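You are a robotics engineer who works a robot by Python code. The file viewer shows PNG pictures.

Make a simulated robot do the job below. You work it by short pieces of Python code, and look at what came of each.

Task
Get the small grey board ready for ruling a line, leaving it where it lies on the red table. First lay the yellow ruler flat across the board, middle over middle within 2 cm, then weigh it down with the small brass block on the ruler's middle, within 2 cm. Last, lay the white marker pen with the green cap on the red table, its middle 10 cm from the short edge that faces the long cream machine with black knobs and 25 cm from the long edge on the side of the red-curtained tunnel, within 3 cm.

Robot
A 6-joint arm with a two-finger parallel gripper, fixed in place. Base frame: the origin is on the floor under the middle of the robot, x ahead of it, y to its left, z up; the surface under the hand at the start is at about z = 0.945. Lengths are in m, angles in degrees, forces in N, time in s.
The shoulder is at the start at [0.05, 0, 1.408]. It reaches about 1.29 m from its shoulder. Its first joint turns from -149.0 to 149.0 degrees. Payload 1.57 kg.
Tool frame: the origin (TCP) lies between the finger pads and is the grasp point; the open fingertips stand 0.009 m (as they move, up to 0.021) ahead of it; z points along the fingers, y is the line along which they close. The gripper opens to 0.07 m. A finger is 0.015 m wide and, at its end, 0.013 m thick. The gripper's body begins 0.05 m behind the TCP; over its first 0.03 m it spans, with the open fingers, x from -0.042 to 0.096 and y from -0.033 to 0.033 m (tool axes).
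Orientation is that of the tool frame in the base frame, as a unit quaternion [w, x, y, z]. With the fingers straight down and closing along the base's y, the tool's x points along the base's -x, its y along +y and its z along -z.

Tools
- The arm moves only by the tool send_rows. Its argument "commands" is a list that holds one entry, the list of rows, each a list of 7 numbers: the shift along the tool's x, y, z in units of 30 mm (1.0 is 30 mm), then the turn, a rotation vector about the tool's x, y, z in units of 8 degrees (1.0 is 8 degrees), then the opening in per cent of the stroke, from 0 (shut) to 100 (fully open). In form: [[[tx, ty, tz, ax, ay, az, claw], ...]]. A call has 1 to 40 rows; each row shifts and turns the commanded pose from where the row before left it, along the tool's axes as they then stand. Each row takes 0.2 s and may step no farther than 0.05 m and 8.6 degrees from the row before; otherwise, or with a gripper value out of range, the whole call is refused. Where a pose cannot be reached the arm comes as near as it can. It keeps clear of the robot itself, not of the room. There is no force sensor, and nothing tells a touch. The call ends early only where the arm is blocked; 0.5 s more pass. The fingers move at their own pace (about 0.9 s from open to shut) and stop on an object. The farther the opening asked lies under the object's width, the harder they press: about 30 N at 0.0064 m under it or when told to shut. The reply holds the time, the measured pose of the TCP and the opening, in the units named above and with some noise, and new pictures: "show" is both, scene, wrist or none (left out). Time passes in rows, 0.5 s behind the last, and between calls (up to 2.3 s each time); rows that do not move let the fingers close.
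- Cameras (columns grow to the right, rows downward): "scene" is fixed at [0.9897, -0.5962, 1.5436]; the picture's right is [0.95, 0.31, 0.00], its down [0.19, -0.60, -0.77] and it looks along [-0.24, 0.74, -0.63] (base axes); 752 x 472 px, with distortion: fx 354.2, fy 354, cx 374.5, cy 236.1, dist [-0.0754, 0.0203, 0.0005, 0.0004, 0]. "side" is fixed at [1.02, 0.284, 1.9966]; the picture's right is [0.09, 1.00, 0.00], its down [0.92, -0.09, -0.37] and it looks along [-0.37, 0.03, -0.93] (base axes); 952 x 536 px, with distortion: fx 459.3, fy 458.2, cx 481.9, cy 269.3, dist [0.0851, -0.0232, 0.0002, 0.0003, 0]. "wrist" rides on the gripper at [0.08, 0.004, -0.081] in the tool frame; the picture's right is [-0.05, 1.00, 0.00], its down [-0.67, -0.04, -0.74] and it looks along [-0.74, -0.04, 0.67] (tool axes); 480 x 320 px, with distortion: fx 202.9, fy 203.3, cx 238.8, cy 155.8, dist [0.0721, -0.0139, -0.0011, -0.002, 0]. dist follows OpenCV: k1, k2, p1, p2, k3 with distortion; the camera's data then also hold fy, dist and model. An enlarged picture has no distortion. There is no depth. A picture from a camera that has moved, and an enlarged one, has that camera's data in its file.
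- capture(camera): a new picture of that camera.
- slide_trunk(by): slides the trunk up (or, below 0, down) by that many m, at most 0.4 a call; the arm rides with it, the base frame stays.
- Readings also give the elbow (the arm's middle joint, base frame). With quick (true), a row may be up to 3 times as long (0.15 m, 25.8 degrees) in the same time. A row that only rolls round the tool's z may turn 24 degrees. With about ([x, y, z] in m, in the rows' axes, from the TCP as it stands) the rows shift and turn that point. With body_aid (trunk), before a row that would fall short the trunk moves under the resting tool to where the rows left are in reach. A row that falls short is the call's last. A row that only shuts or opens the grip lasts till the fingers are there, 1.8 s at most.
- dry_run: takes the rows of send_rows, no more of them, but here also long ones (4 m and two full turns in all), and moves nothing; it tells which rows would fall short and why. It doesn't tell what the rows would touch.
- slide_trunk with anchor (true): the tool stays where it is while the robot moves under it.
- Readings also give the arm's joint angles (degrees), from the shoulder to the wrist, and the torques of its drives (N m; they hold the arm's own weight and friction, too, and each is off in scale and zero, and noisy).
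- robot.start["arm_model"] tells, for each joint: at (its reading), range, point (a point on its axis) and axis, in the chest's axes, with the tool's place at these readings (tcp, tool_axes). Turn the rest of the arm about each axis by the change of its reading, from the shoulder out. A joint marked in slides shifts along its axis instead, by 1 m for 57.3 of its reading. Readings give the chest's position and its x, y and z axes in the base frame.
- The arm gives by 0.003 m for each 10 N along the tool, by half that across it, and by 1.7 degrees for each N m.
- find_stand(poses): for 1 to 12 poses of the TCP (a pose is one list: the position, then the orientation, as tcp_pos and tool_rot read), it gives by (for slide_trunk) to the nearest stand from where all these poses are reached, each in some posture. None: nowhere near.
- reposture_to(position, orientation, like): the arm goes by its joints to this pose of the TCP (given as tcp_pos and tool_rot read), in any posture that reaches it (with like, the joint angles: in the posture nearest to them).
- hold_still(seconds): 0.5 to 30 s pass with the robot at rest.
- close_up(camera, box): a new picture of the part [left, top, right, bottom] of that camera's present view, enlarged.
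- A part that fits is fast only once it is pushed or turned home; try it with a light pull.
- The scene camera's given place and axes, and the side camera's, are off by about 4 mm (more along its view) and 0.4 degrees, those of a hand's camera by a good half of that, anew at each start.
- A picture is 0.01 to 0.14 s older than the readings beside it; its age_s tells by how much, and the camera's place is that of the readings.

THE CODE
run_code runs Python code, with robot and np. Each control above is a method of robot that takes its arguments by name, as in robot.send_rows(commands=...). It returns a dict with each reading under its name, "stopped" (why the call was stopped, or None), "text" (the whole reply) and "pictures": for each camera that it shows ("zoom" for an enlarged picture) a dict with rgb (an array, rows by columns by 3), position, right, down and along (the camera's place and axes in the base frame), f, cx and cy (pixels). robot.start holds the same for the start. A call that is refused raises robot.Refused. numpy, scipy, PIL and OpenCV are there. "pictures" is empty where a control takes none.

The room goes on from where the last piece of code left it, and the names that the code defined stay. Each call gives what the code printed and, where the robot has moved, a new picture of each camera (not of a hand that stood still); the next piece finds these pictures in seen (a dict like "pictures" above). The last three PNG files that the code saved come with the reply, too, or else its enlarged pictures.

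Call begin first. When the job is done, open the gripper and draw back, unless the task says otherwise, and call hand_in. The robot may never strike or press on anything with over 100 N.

Request:
begin()

```text
The code runs in /workdir/runs/start0.
clock: 0.0
tcp_pos: [0.4301, 0.5199, 1.2207]
tool_rot: [-0.001, 0.0, 1.0, 0.0]
opening: 0.0695
joint angles: [-53.9, 0.0, 5.1, 4.3, 0.0, -90.0, 53.9]
joint torques: [0.03, -0.03, 0.33, -0.26, 0.01, -0.02, 0.02]
elbow: [0.3695, 0.4402, 1.4064]
trunk travel left (down, up): [-0.903, 0.067]
chest position: [-0.0002, 0.0005, 1.4058]
chest axes: [[1.0, -0.0002, 0.0], [0.0002, 1.0, -0.0001], [0.0, 0.0001, 1.0]]
at 0 s; pictures: scene, wrist, side
```

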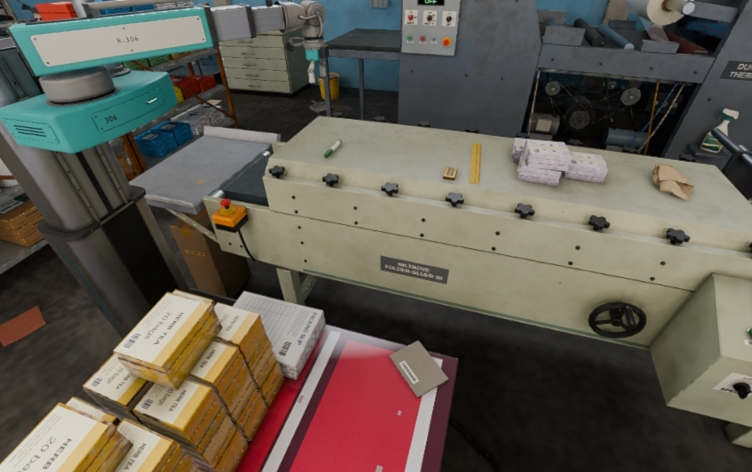

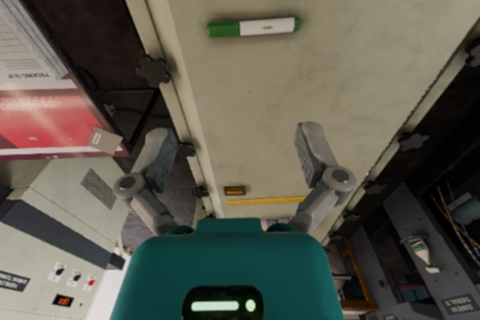

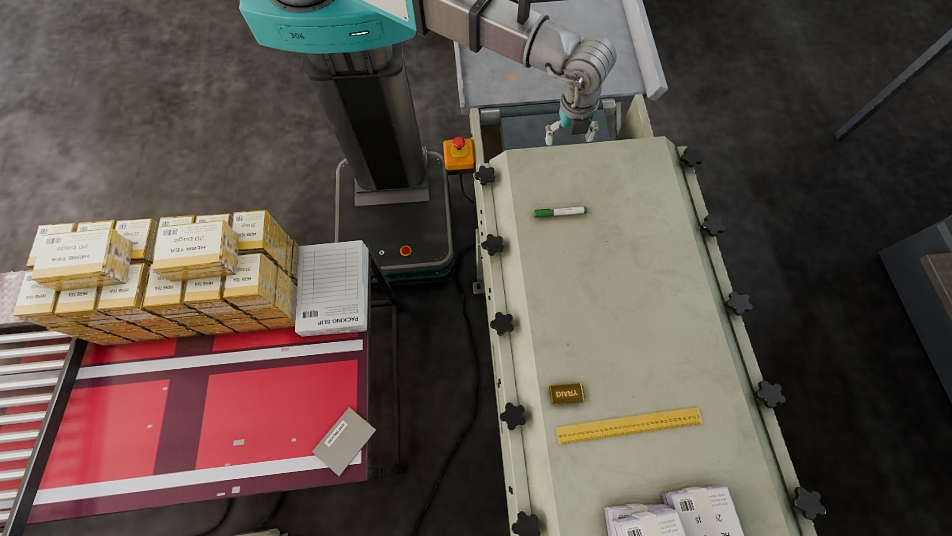

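```python
import json
s=robot.start
for k,v in s.items():
    if k!='pictures': print(k, v)
for c,p in s['pictures'].items():
    print(c,{k:(v if k!='rgb' else v.shape) for k,v in p.items()})
from PIL import Image
r=robot.close_up(camera='side',box=[290,380,410,490]); Image.fromarray(r['pictures']['zoom']['rgb']).save('a.png')
print({k:(v if k!='rgb' else v.shape) for k,v in r['pictures']['zoom'].items()})
r=robot.close_up(camera='side',box=[530,360,720,470]); Image.fromarray(r['pictures']['zoom']['rgb']).save('b.png')
r=robot.close_up(camera='scene',box=[360,320,480,420]); Image.fromarray(r['pictures']['zoom']['rgb']).save('c.png')
```

```text
stopped None
text clock: 0.0
tcp_pos: [0.4301, 0.5199, 1.2207]
tool_rot: [-0.001, 0.0, 1.0, 0.0]
opening: 0.0695
joint angles: [-53.9, 0.0, 5.1, 4.3, 0.0, -90.0, 53.9]
joint torques: [0.03, -0.03, 0.33, -0.26, 0.01, -0.02, 0.02]
elbow: [0.3695, 0.4402, 1.4064]
trunk travel left (down, up): [-0.903, 0.067]
chest position: [-0.0002, 0.0005, 1.4058]
chest axes: [[1.0, -0.0002, 0.0], [0.0002, 1.0, -0.0001], [0.0, 0.0001, 1.0]]
clock 0.0
tcp_pos [0.4301, 0.5199, 1.2207]
tool_rot [-0.001, 0.0, 1.0, 0.0]
opening 0.0695
joint angles [-53.9, 0.0, 5.1, 4.3, 0.0, -90.0, 53.9]
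joint torques [0.03, -0.03, 0.33, -0.26, 0.01, -0.02, 0.02]
elbow [0.3695, 0.4402, 1.4064]
trunk travel left (down, up) [-0.903, 0.067]
chest position [-0.0002, 0.0005, 1.4058]
chest axes [[1.0, -0.0002, 0.0], [0.0002, 1.0, -0.0001], [0.0, 0.0001, 1.0]]
arm_model {'at': [-53.93, 0.0, 5.08, 4.34, 0.0, -90.0, 53.95], 'range': [[-147.0, 147.0], [0.0, 0.0], [0.0, 18.0], [0.0, 18.0], [-164.0, 164.0], [-115.0, 115.0], [-172.0, 172.0]], 'point': [[0.05, -0.0001, -0.1098], [0.05, -0.0001, 0.0002], [0.3141, 0.3625, 0.0002], [0.3704, 0.4399, 0.0002], [0.3704, 0.4399, 0.0002], [0.4293, 0.5207, 0.0002], [0.4293, 0.5207, -0.0648]], 'axis': [[0.0, 0.0001, -1.0], [0.0, 0.0, 0.0], [0.5888, 0.8083, 0.0001], [0.5888, 0.8083, 0.0001], [0.5888, 0.8083, 0.0001], [0.8083, -0.5888, 0.0], [0.0, 0.0001, -1.0]], 'slides': [False, False, True, True, False, False, False], 'tcp': [0.4293, 0.5207, -0.1859], 'tool_axes': [[-1.0, 0.0003, 0.0], [0.0003, 1.0, 0.0001], [0.0, 0.0001, -1.0]]}
scene {'position': array([ 0.9897, -0.5962,  1.5436]), 'right': array([0.9517, 0.307 , 0.    ]), 'down': array([ 0.1947, -0.6036, -0.7731]), 'along': array([-0.2373,  0.7358, -0.6342]), 'f': 354.2, 'cx': 374.5, 'cy': 236.1, 'fy': 354.0, 'dist': array([-0.0754,  0.0203,  0.0005,  0.0004,  0.    ]), 'model': 'radial', 'age_s': 0.133, 'rgb': (472, 752, 3)}
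wrist {'position': array([0.3494, 0.5252, 1.3019]), 'right': array([0.0544, 0.9986, 0.001 ]), 'down': array([ 0.6659, -0.0371,  0.7451]), 'along': array([ 0.744 , -0.0399, -0.6669]), 'f': 202.9, 'cx': 238.8, 'cy': 155.8, 'fy': 203.3, 'dist': array([ 0.0721, -0.0139, -0.0011, -0.002 ,  0.    ]), 'model': 'radial', 'age_s': 0.12, 'rgb': (320, 480, 3)}
side {'position': array([1.02  , 0.284 , 1.9966]), 'right': array([0.0926, 0.9957, 0.    ]), 'down': array([ 0.9235, -0.0859, -0.3739]), 'along': array([-0.3723,  0.0346, -0.9275]), 'f': 459.3, 'cx': 481.9, 'cy': 269.3, 'fy': 458.2, 'dist': array([ 0.0851, -0.0232,  0.0002,  0.0003,  0.    ]), 'model': 'radial', 'age_s': 0.114, 'rgb': (536, 952, 3)}
{'position': array([1.02  , 0.284 , 1.9966]), 'right': array([0.0926, 0.9957, 0.    ]), 'down': array([ 0.9235, -0.0859, -0.3739]), 'along': array([-0.3723,  0.0346, -0.9275]), 'f': 2284.4, 'cx': 1120.4, 'cy': -542.2, 'age_s': 0.114, 'rgb': (537, 952, 3)}
at 0 s; pictures: a.png, b.png, c.png
```

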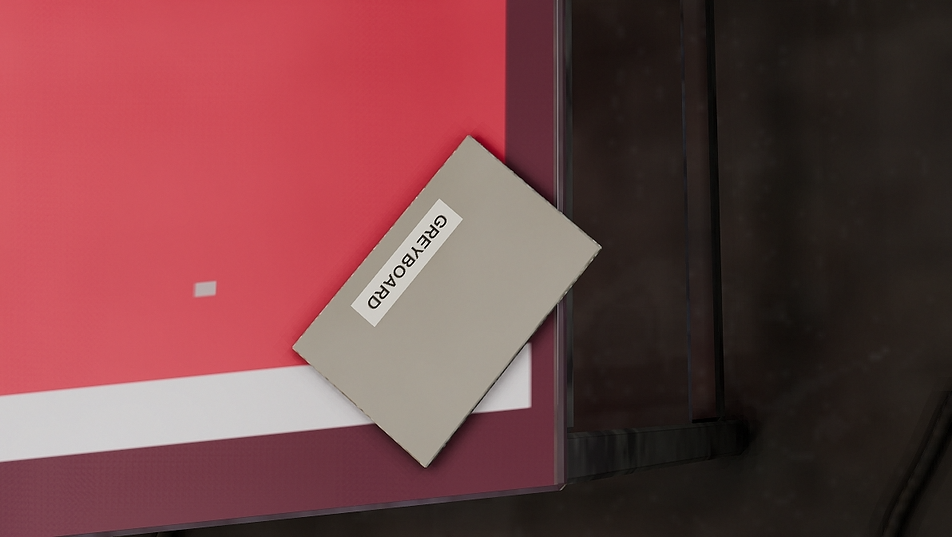

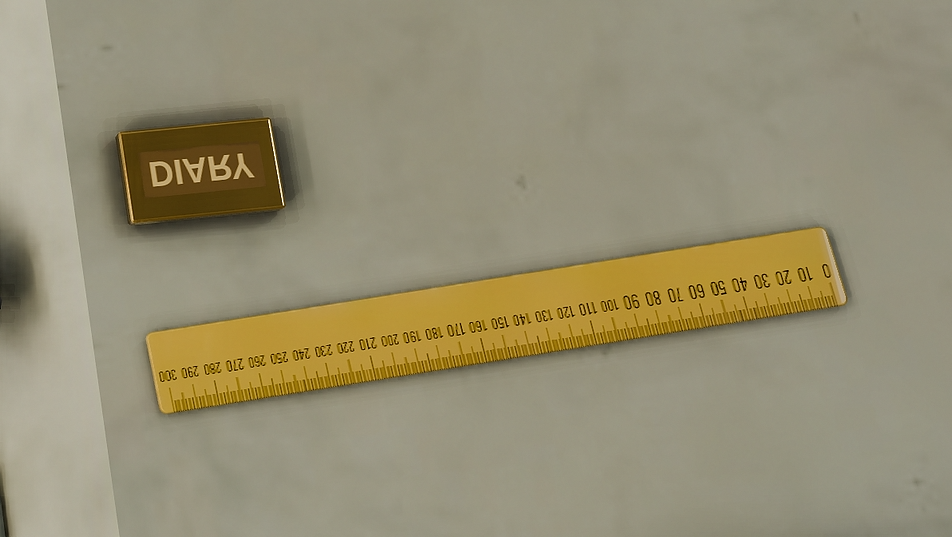

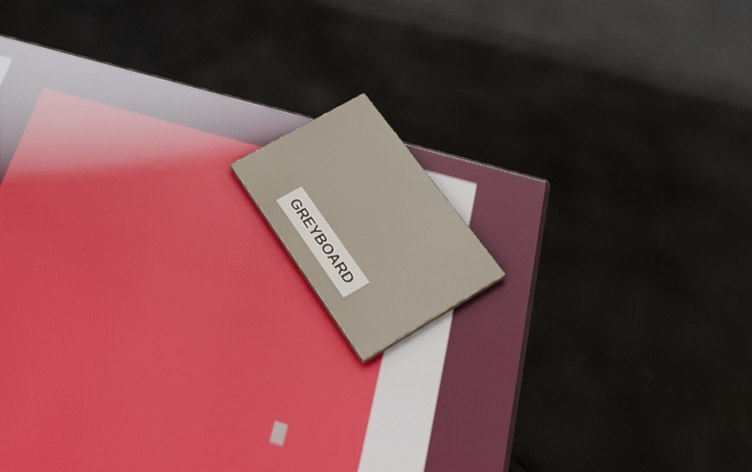

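```python
import cv2
from scipy.spatial.transform import Rotation as Rot
def ray(p,u,v):
    fx=p['f']; fy=p.get('fy',fx)
    if 'dist' in p and p['dist'] is not None:
        K=np.array([[fx,0,p['cx']],[0,fy,p['cy']],[0,0,1.]])
        xy=cv2.undistortPointsIter(np.array([[[u,v]]],float),K,np.array(p['dist'],float),None,None,(3,100,1e-9))[0,0]
    else: xy=np.array([(u-p['cx'])/fx,(v-p['cy'])/fy])
    d=xy[0]*np.array(p['right'])+xy[1]*np.array(p['down'])+np.array(p['along'])
    return np.array(p['position'],float),d/np.linalg.norm(d)
def onz(p,u,v,z):
    o,d=ray(p,u,v); return o+d*(z-o[2])/d[2]
def tri(*obs):
    A=np.zeros((3,3));b=np.zeros(3);R=[]
    for p,u,v in obs:
        o,d=ray(p,u,v);M=np.eye(3)-np.outer(d,d);A+=M;b+=M@o;R.append((o,M))
    X=np.linalg.solve(A,b)
    return X,[round(float(np.linalg.norm(M@(X-o))),4) for o,M in R]
def proj(p,X):
    X=np.array(X,float)-np.array(p['position'])
    c=np.array([X@p['right'],X@p['down'],X@p['along']]);x,y=c[0]/c[2],c[1]/c[2]
    if 'dist' in p and p['dist'] is not None:
        k1,k2,p1,p2,k3=p['dist'];r2=x*x+y*y;s=1+k1*r2+k2*r2*r2+k3*r2**3
        x,y=x*s+2*p1*x*y+p2*(r2+2*x*x),y*s+p1*(r2+2*y*y)+2*p2*x*y
    return np.array([p['f']*x+p['cx'],p.get('fy',p['f'])*y+p['cy']])
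def zoom(cam,box,name=None):
    r=robot.close_up(camera=cam,box=list(box));p=r['pictures']['zoom']
    if name: Image.fromarray(p['rgb']).save(name)
    return p
np.set_printoptions(precision=4,suppress=True)
S0=robot.start['pictures']
zb_side=zoom('side',[290,380,410,490]); zb_scene=zoom('scene',[360,320,480,420])
zr_side=zoom('side',[530,360,720,470])
for a,b in [((469,135),(232,166)),((601,246),(364,93)),((425,466),(506,275)),((293,348),(364,360)),((563,486),(548,181))]:
    print(tri((zb_side,*a),(zb_scene,*b)))
zr_scene=zoom('scene',[420,130,510,195],'a.png')
zp_scene=zoom('scene',[300,125,370,170],'b.png')
zp_side=zoom('side',[510,180,610,240],'c.png')
```

```text
(array([ 0.8611, -0.0675,  0.668 ]), [0.001, 0.001])
(array([0.9269, 0.006 , 0.6703]), [0.0007, 0.0007])
(array([ 1.0299, -0.0879,  0.6708]), [0.0013, 0.0013])
(array([ 0.9637, -0.1605,  0.6697]), [0.0005, 0.0005])
(array([ 1.046 , -0.0163,  0.6644]), [0.0007, 0.0007])
at 0 s; pictures: a.png, b.png, c.png
```

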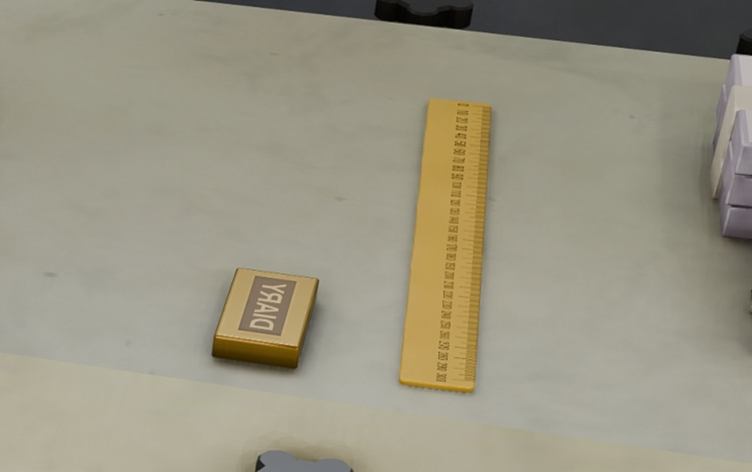

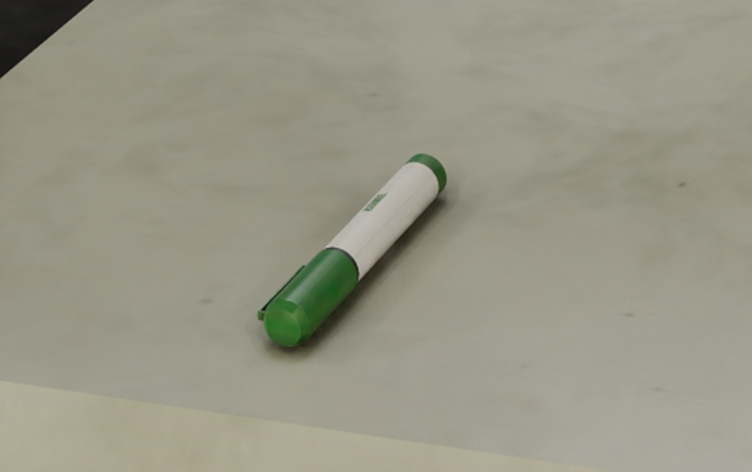

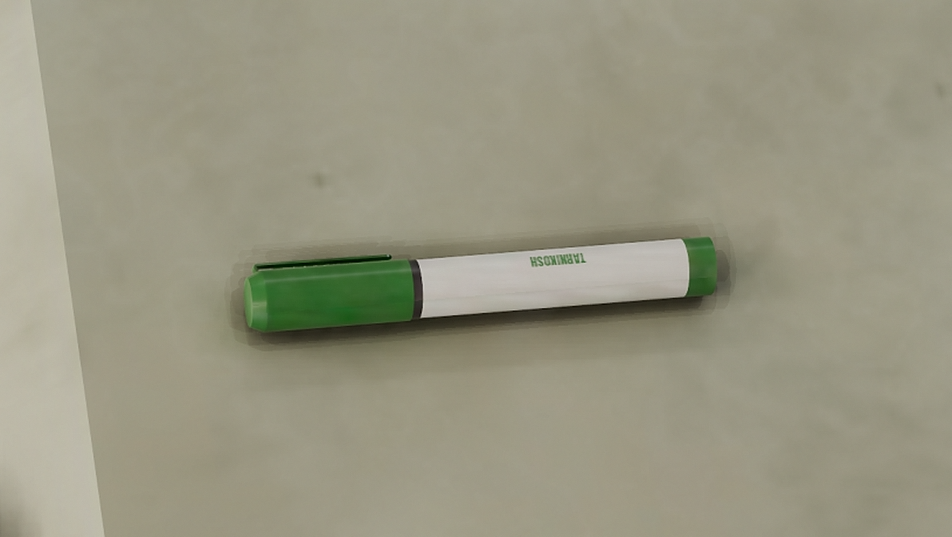

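```python
print('ruler')
RC=[]
for a,b in [((146,334),(400,381)),((160,414),(474,389)),((846,303),(492,104)),((826,227),(429,98))]:
    t=tri((zr_side,*a),(zr_scene,*b));print(t);RC.append(t[0])
RC=np.array(RC);print(RC.mean(0),[np.linalg.norm(RC[i]-RC[(i+1)%4]) for i in range(4)])
print('block')
BC=[]
for a,b in [((118,133),(214,335)),((131,223),(300,346)),((285,206),(319,279)),((270,118),(236,268))]:
    t=tri((zr_side,*a),(zr_scene,*b));print(t);BC.append(t[0])
BC=np.array(BC);print(BC.mean(0),[np.linalg.norm(BC[i]-BC[(i+1)%4]) for i in range(4)])
print('pen')
for a,b in [((250,302),(283,326)),((716,266),(430,170))]:
    print(tri((zp_side,*a),(zp_scene,*b)))
print('table')
for u,v in [(368,480),(368,335),(28,523),(78,342),(200,502)]:
    print((u,v),onz(S0['side'],u,v,0.664))
for u,v in [(458,358),(327,325),(440,470),(240,470)]:
    print((u,v),onz(S0['scene'],u,v,0.664))
zoom('side',[0,300,420,536],'a.png');zoom('wrist',[0,80,200,320],'b.png');zoom('scene',[200,260,500,472],'c.png');
```

```text
ruler
(array([0.9775, 0.4454, 0.9529]), [0.0007, 0.0007])
(array([1.0104, 0.4463, 0.9542]), [0.0008, 0.0008])
(array([0.9933, 0.7527, 0.9562]), [0.0006, 0.0006])
(array([0.9603, 0.7531, 0.9547]), [0.0012, 0.0012])
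[0.9854 0.5994 0.9545] [np.float64(0.03298017637031166), np.float64(0.3069236073641627), np.float64(0.0330268140374134), np.float64(0.3081854933832267)]
block
(array([0.8916, 0.4444, 0.9622]), [0.0012, 0.0012])
(array([0.9309, 0.4442, 0.9635]), [0.0011, 0.0011])
(array([0.9303, 0.5134, 0.9622]), [0.0007, 0.0007])
(array([0.8912, 0.5136, 0.9613]), [0.0013, 0.0013])
[0.911  0.4789 0.9623] [np.float64(0.03936037986906322), np.float64(0.06924151417836492), np.float64(0.039166193084183634), np.float64(0.06917730032172799)]
pen
(array([0.4599, 0.4709, 0.9544]), [0.0011, 0.0011])
(array([0.4608, 0.6065, 0.9549]), [0.0012, 0.0012])
table
(368, 480) [ 1.0458 -0.0152  0.664 ]
(368, 335) [ 0.6619 -0.0189  0.664 ]
(28, 523) [ 1.0452 -0.8248  0.664 ]
(78, 342) [ 0.5996 -0.8173  0.664 ]
(200, 502) [ 1.0479 -0.4294  0.664 ]
(458, 358) [ 1.0458 -0.0135  0.664 ]
(327, 325) [ 0.654  -0.0215  0.664 ]
(440, 470) [ 1.0481 -0.3065  0.664 ]
(240, 470) [ 0.6276 -0.4456  0.664 ]
at 0 s; pictures: a.png, b.png, c.png
```

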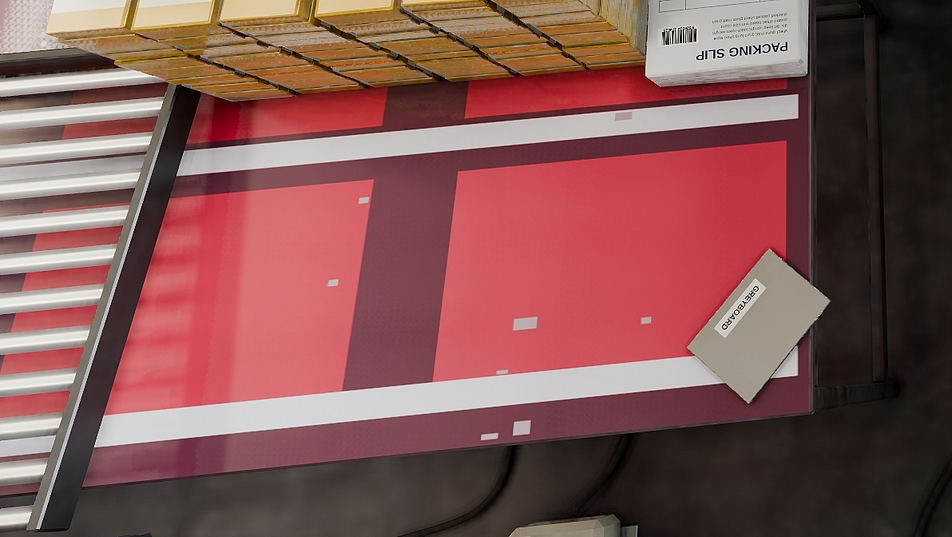

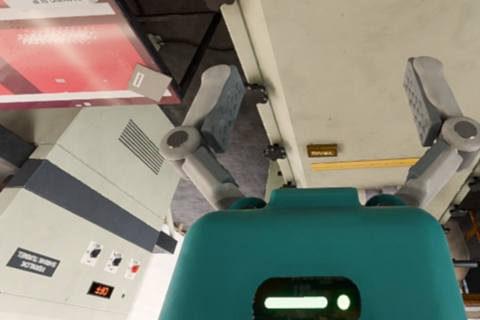

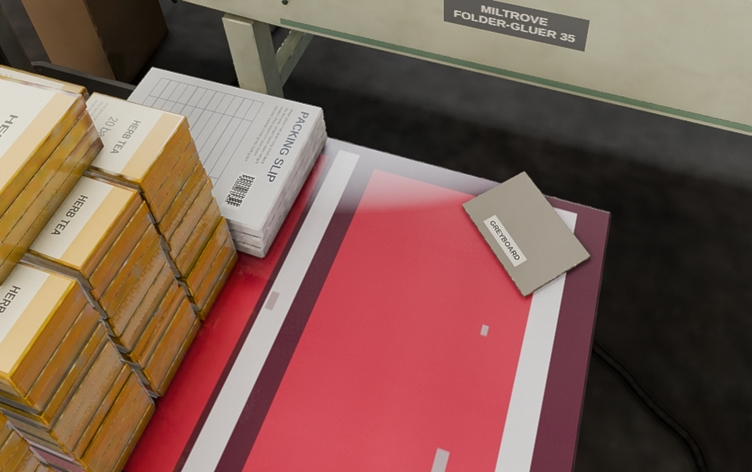

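```python
z1=zoom('scene',[0,0,360,230],'a.png');z2=zoom('side',[220,0,680,260],'b.png');z3=zoom('side',[0,160,420,396],'c.png')
for q in [[0.985,0.6,0.965],[0.985,0.585,0.965],[0.911,0.479,0.965],[0.945,-0.078,0.69],[0.796,-0.117,0.68]]:
    try: print(q,robot.find_stand(poses=[q+[0,0,1,0]])['text'])
    except Exception as e: print(e)
print(robot.dry_run(commands=[[[0,0,1,0,0,0,100]]*5])['text'])
```

```text
[0.985, 0.6, 0.965] by: None
[0.985, 0.585, 0.965] by: None
[0.911, 0.479, 0.965] by: None
[0.945, -0.078, 0.69] by: None
[0.796, -0.117, 0.68] by: None
would fall short: row 1, 2, 3, 4, 5 (row 1: the arm can't take that pose from this posture; short by 0.03 m and 0.0 degrees; the last pose is in reach with the trunk moved by -0.15 m; with body_aid the robot looks for a place from which the rows are in reach)
at 0 s; pictures: scene, wrist, side, a.png, b.png, c.png
```

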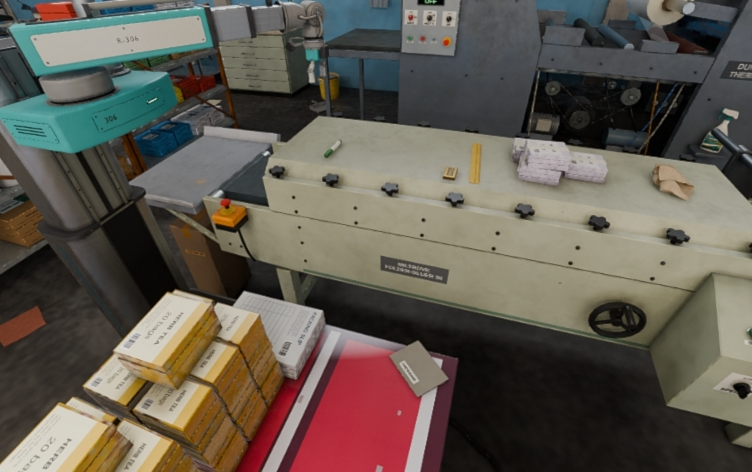

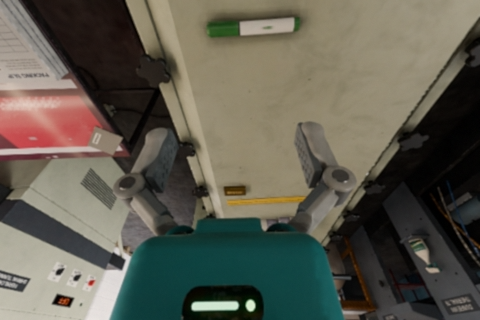

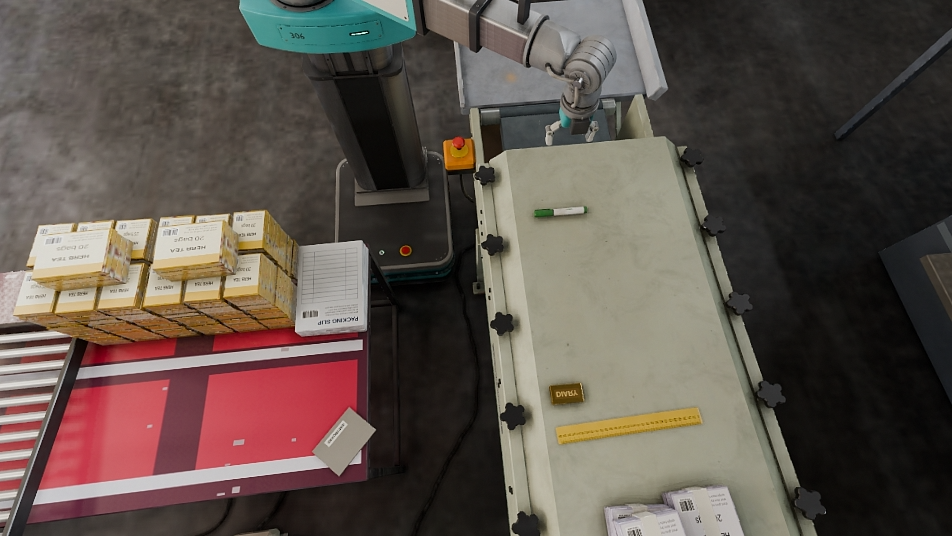

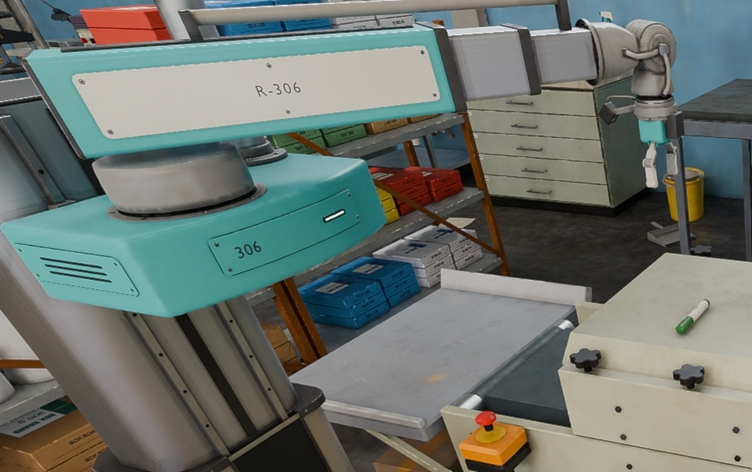

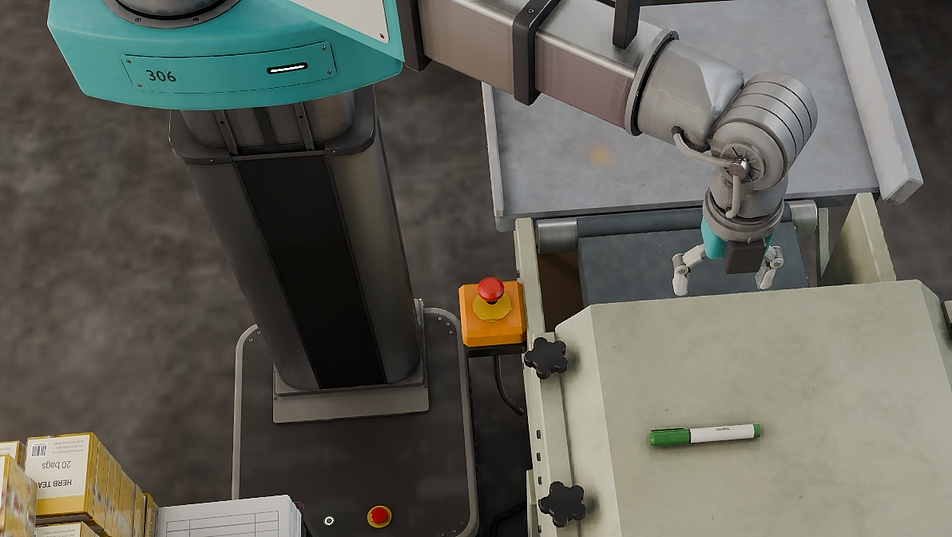

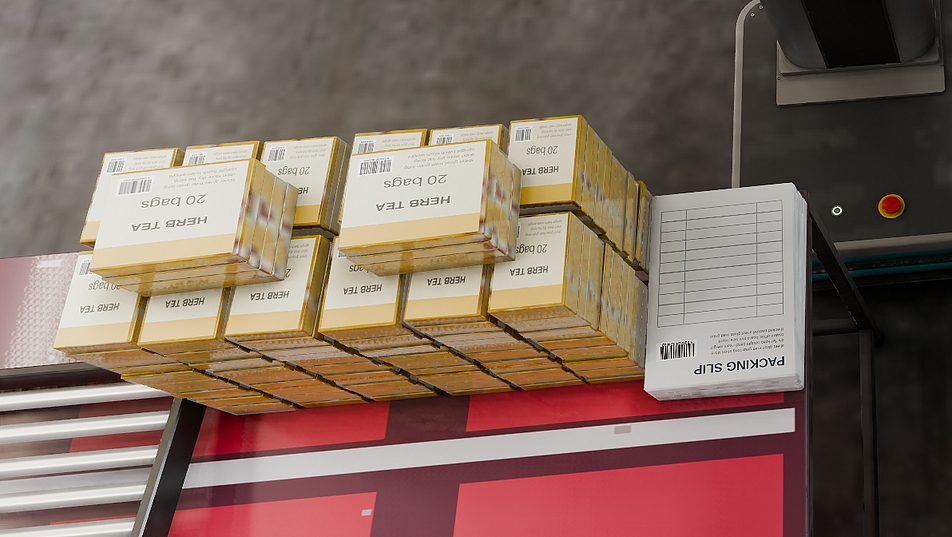

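```python
zs=zoom('scene',[200,260,500,472])
zt=zoom('scene',[80,270,340,440],'a.png')
print('slips',tri((z3,803,384),(zs,322,107)), tri((z3,795,183),(zs,152,68)), tri((z3,644,390),(zs,268,232)))
print('tea',tri((z3,568,212),(zs,185,116)),tri((z3,562,308),(zs,185,116)))
print('estop',tri((z2,490,290),(z1,485,418)))
print('teal corner',tri((z2,402,70),(z1,385,222)))
for rows in ([[0,0,0.1,0,0,0,100]],[[0,0,0.3,0,0,0,100]],[[-1,0,0,0,0,0,100]]*5, [[-18.5,2.2,0,0,0,0,100]],[[-18.5,2.7,0,0,0,0,100]],[[-18.5,3.0,0,0,0,0,100]]):
    print(rows[0],robot.dry_run(commands=[rows])['text'])
```

```text
slips (array([ 0.6503, -0.0126,  0.718 ]), [0.0073, 0.0073]) (array([ 0.3771, -0.0223,  0.7172]), [0.0004, 0.0004]) (array([ 0.6544, -0.2052,  0.7228]), [0.0057, 0.0057])
tea (array([ 0.5488, -0.2065,  0.93  ]), [0.047, 0.047]) (array([ 0.6093, -0.2182,  0.9344]), [0.0023, 0.0023])
estop (array([0.0995, 0.2939, 0.7924]), [0.0006, 0.0006])
teal corner (array([0.1088, 0.2151, 1.202 ]), [0.0005, 0.0005])
[0, 0, 0.1, 0, 0, 0, 100] every row is in reach
[0, 0, 0.3, 0, 0, 0, 100] would fall short: row 1 (row 1: the arm can't take that pose from this posture; short by 0.009 m and 0.0 degrees; no clear posture reaches the last pose from here; with body_aid the robot looks for a place from which the rows are in reach)
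[-1, 0, 0, 0, 0, 0, 100] every row is in reach
[-18.5, 2.2, 0, 0, 0, 0, 100] every row is in reach
[-18.5, 2.7, 0, 0, 0, 0, 100] every row is in reach
[-18.5, 3.0, 0, 0, 0, 0, 100] would fall short: row 1 (row 1: joint 2, 3 at its end (1 is at the shoulder); short by 0.004 m and 0.0 degrees; no clear posture reaches the last pose from here; with body_aid the robot looks for a place from which the rows are in reach)
at 0 s; pictures: scene, wrist, side, a.png
```

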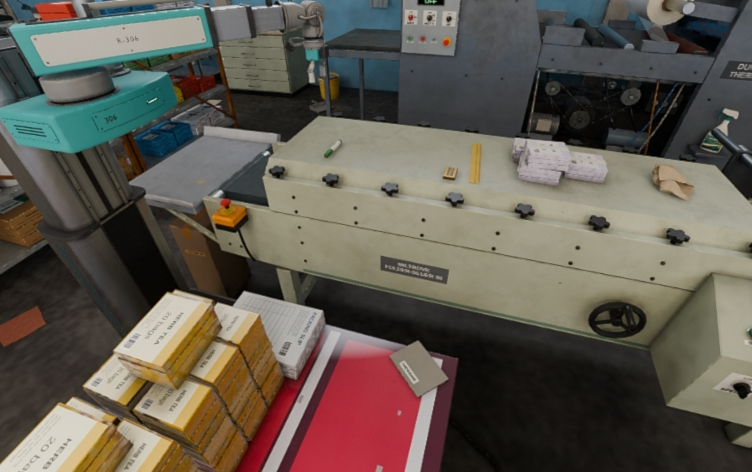

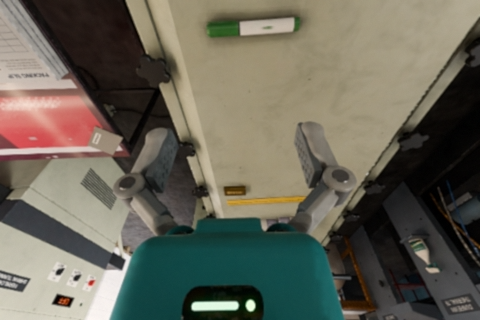

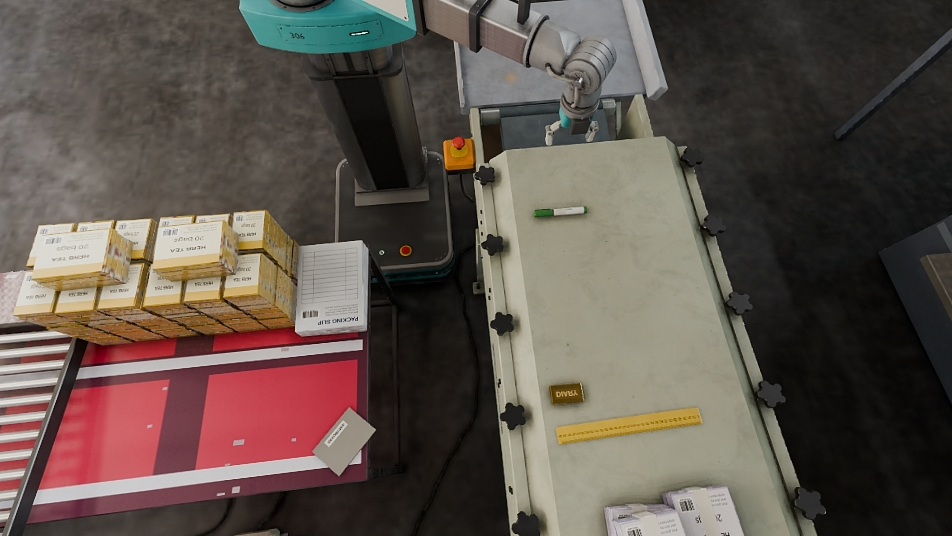

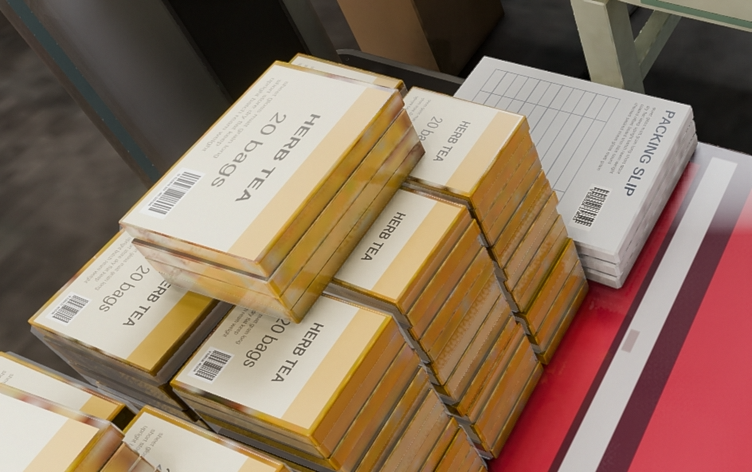

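```python
ST={'r':robot.start}
def upd(r):
    ST['r']=r; return r
def Rm(r=None):
    q=(r or ST['r'])['tool_rot']; return Rot.from_quat([q[1],q[2],q[3],q[0]]).as_matrix()
def yaw(r=None):
    R=Rm(r); return np.degrees(np.arctan2(R[1,0],R[0,0]))%360
def Ryaw(phi):
    c,s=np.cos(np.radians(phi)),np.sin(np.radians(phi))
    return np.array([[c,s,0],[s,-c,0],[0,0,-1.]])
def rep(r=None):
    r=r or ST['r'];R=Rm(r)
    print('t',r['clock'],'pos',r['tcp_pos'],'yaw %.1f'%yaw(r),'z-axis',R[:,2],'open',r['opening'],'stopped',r['stopped'])
    print('   j',r['joint angles'],'tq',r['joint torques'],'chest',r['chest position'])
G={'claw':100}
def rows_to(x,y,phi,step=0.03,rstep=7,ease=True):
    p=np.array(ST['r']['tcp_pos'][:2]);y0=yaw()
    d=np.array([x,y])-p;dy=phi-y0
    if abs(dy)>180: dy=(dy+180)%360-180
    n=max(1,int(np.ceil(max(np.linalg.norm(d)/step,abs(dy)/rstep))))
    if ease and n>2:
        w=np.array([0.3,0.65]+[1]*(n-1)+[0.65,0.3])
    else: w=np.ones(n)
    w=w/w.sum();rows=[];cur=y0
    for k in w:
        t=Ryaw(cur).T@np.array([d[0]*k,d[1]*k,0])/0.03
        rows.append([float(t[0]),float(t[1]),0.,0.,0.,float(-dy*k/8),G['claw']]);cur+=dy*k
    return rows
def goto(x,y,phi,step=0.03,rstep=7,show='none'):
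    rows=rows_to(x,y,phi,step,rstep)
    for i in range(0,len(rows),40):
        r=upd(robot.send_rows(commands=[rows[i:i+40]],show=show))
        if r['stopped']: print('STOP',r['stopped']);break
    rep();return r
def trunk(by):
    r=upd(robot.slide_trunk(by=float(by)));rep();return r
def grip(c,n=1):
    G['claw']=c
    r=upd(robot.send_rows(commands=[[[0,0,0,0,0,0,c]]*n],show='none'));rep();return r
def cap(c): return robot.capture(camera=c)['pictures'][c]
print(robot.dry_run(commands=[rows_to(0.975,0.58,273)])['text'])
goto(0.975,0.58,273)
```

```text
every row is in reach
t 4.8 pos [0.9745, 0.5803, 1.2217] yaw 273.2 z-axis [-0.007  -0.0016 -1.    ] open 0.0695 stopped None
   j [-32.1, 0.0, 17.8, 17.2, 0.2, -90.2, -61.0] tq [0.4, -0.04, 0.1, -0.14, -0.09, 0.06, 0.01] chest [-0.0, 0.0006, 1.4058]
at 5 s; pictures: scene, wrist, side
```

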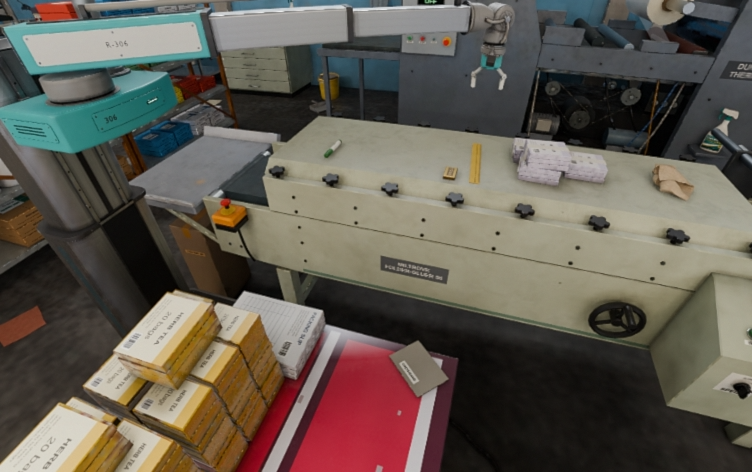

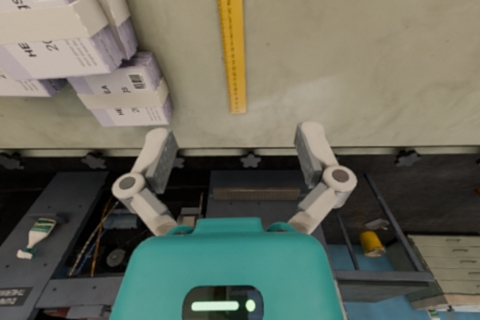

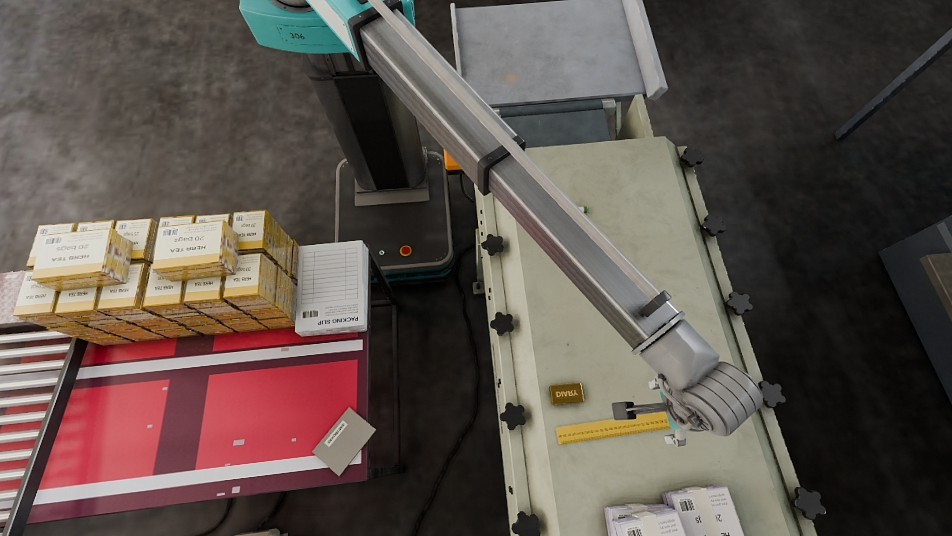

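```python
W=[]
W.append(zoom('wrist',[160,0,320,130]))
trunk(-0.12)
W.append(zoom('wrist',[160,0,320,200]))
trunk(-0.08)
W.append(zoom('wrist',[160,0,320,200]))
c=proj(S0['scene'],ST['r']['tcp_pos']);print(c)
FP=[]
for cl in [100,65,45]:
    grip(cl,1); r=upd(robot.hold_still(seconds=0.5))
    p=zoom('scene',[c[0]-35,c[1]-25,c[0]+35,c[1]+25]);FP.append((p,r))
    im=p['rgb'].copy()
    for dz in [0,0.01,0.02]:
        for s_ in (-1,1):
            X=np.array(r['tcp_pos'])+Rm(r)@np.array([0,s_*r['opening']/2,dz]);u=proj(p,X)
            cv2.circle(im,(int(round(u[0])),int(round(u[1]))),2,(255,0,0),-1)
    Image.fromarray(im).save(f'f{cl}.png')
```

```text
t 6.7 pos [0.9755, 0.5789, 1.102] yaw 273.1 z-axis [-0.0043  0.0013 -1.    ] open 0.0695 stopped None
   j [-32.1, 0.0, 17.8, 17.2, 0.1, -90.1, -60.9] tq [0.03, -0.05, 0.1, -0.27, -0.02, 0.01, 0.01] chest [-0.0014, -0.0009, 1.2878]
t 8.2 pos [0.9744, 0.5806, 1.0211] yaw 273.1 z-axis [-0.0043  0.0013 -1.    ] open 0.0695 stopped None
   j [-32.1, 0.0, 17.8, 17.2, 0.1, -90.1, -60.9] tq [0.33, -0.05, 0.4, 0.31, -0.04, -0.01, 0.0] chest [0.0001, -0.0016, 1.2082]
[475.674 145.926]
t 8.5 pos [0.9745, 0.5806, 1.0211] yaw 273.1 z-axis [-0.0043  0.0013 -1.    ] open 0.0695 stopped None
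   j [-32.1, 0.0, 17.8, 17.2, 0.1, -90.1, -60.9] tq [0.1, -0.07, 0.12, 0.09, -0.04, 0.0, 0.0] chest [0.0002, -0.0016, 1.2083]
t 9.8 pos [0.9747, 0.5806, 1.0216] yaw 273.1 z-axis [-0.0042 -0.0015 -1.    ] open 0.0457 stopped None
   j [-32.1, 0.0, 17.8, 17.2, 0.1, -90.2, -60.9] tq [0.09, -0.06, 0.11, -0.08, -0.01, -0.02, 0.01] chest [-0.0002, 0.0006, 1.2075]
t 11.1 pos [0.9749, 0.5807, 1.0216] yaw 273.1 z-axis [-0.0042 -0.0015 -1.    ] open 0.0317 stopped None
   j [-32.1, 0.0, 17.8, 17.2, 0.1, -90.2, -60.9] tq [-0.09, -0.04, -0.19, 0.0, -0.04, -0.01, 0.01] chest [-0.0002, 0.0006, 1.2075]
at 12 s; pictures: scene, wrist, side, f100.png, f65.png, f45.png
```

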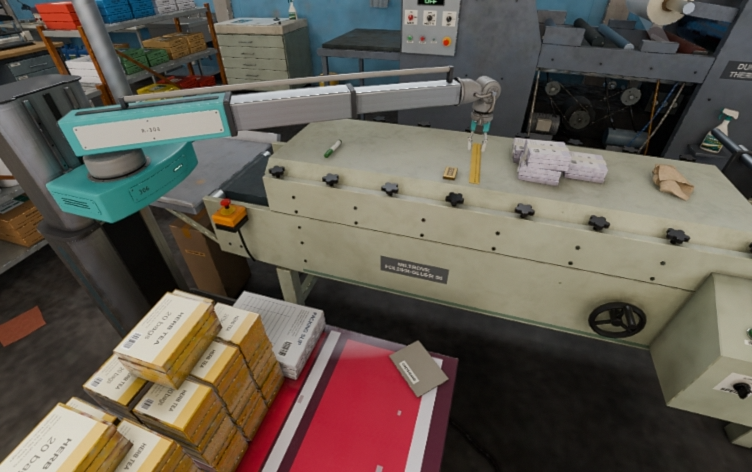

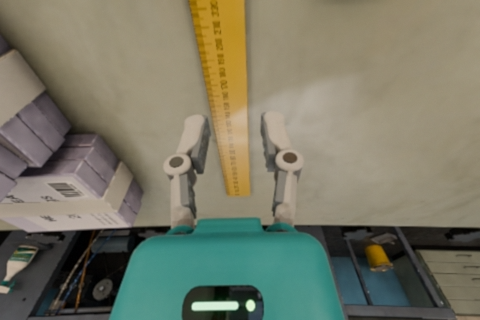

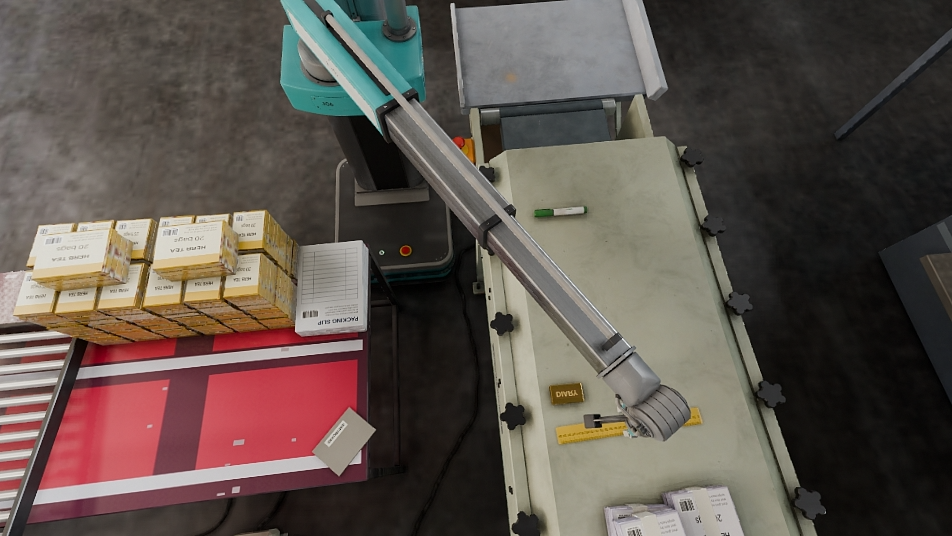

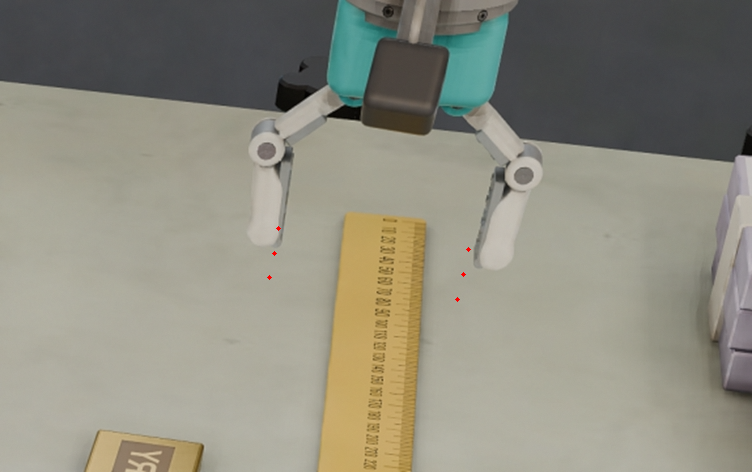

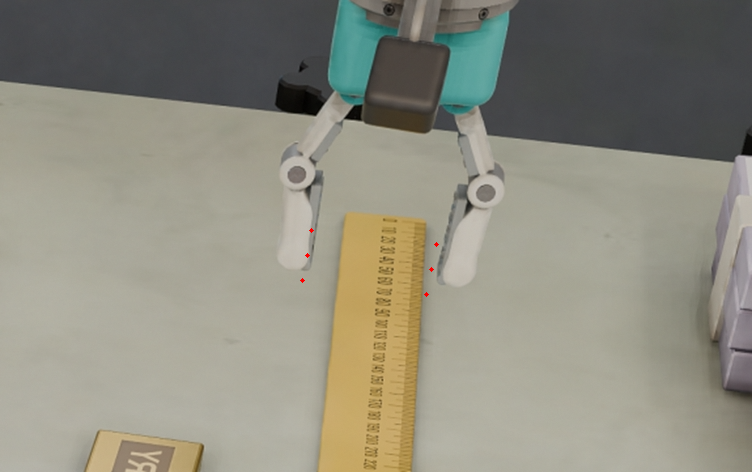

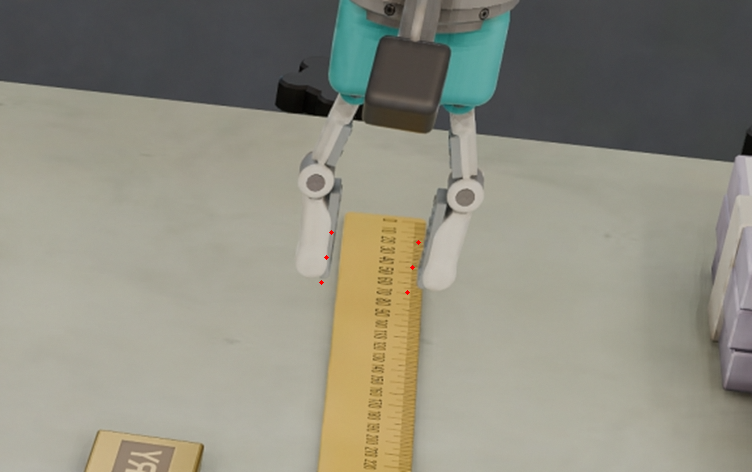

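```python
grip(80)
W.append(zoom('wrist',[150,0,330,210]))
def annot(p,pts,name=None,scale=2,col=(255,0,0)):
    im=cv2.resize(p['rgb'],None,fx=scale,fy=scale,interpolation=cv2.INTER_CUBIC)
    for X in pts:
        u=(proj(p,X)+0.5)*scale-0.5
        cv2.circle(im,(int(round(u[0])),int(round(u[1]))),2,col,-1)
    if name: Image.fromarray(im).save(name)
    return im
for i,n in [(0,'a'),(1,'b'),(3,'c')]:
    print(W[i]['rgb'].shape,W[i]['f'],W[i]['position'])
    annot(W[i],list(RC)+[RC.mean(0)],n+'.png')
```

```text
t 12.4 pos [0.9741, 0.5805, 1.0216] yaw 273.1 z-axis [-0.0042 -0.0015 -1.    ] open 0.0559 stopped None
   j [-32.1, 0.0, 17.8, 17.2, 0.1, -90.2, -60.9] tq [-0.03, -0.08, 0.13, -0.02, -0.04, -0.02, 0.01] chest [-0.0002, 0.0006, 1.2075]
(320, 480, 3) 521.8 [0.9737 0.501  1.3013]
(320, 480, 3) 335.0 [0.9743 0.5009 1.1817]
(320, 480, 3) 318.8 [0.9739 0.4999 1.1018]
at 12 s; pictures: scene, wrist, side, a.png, b.png, c.png
```

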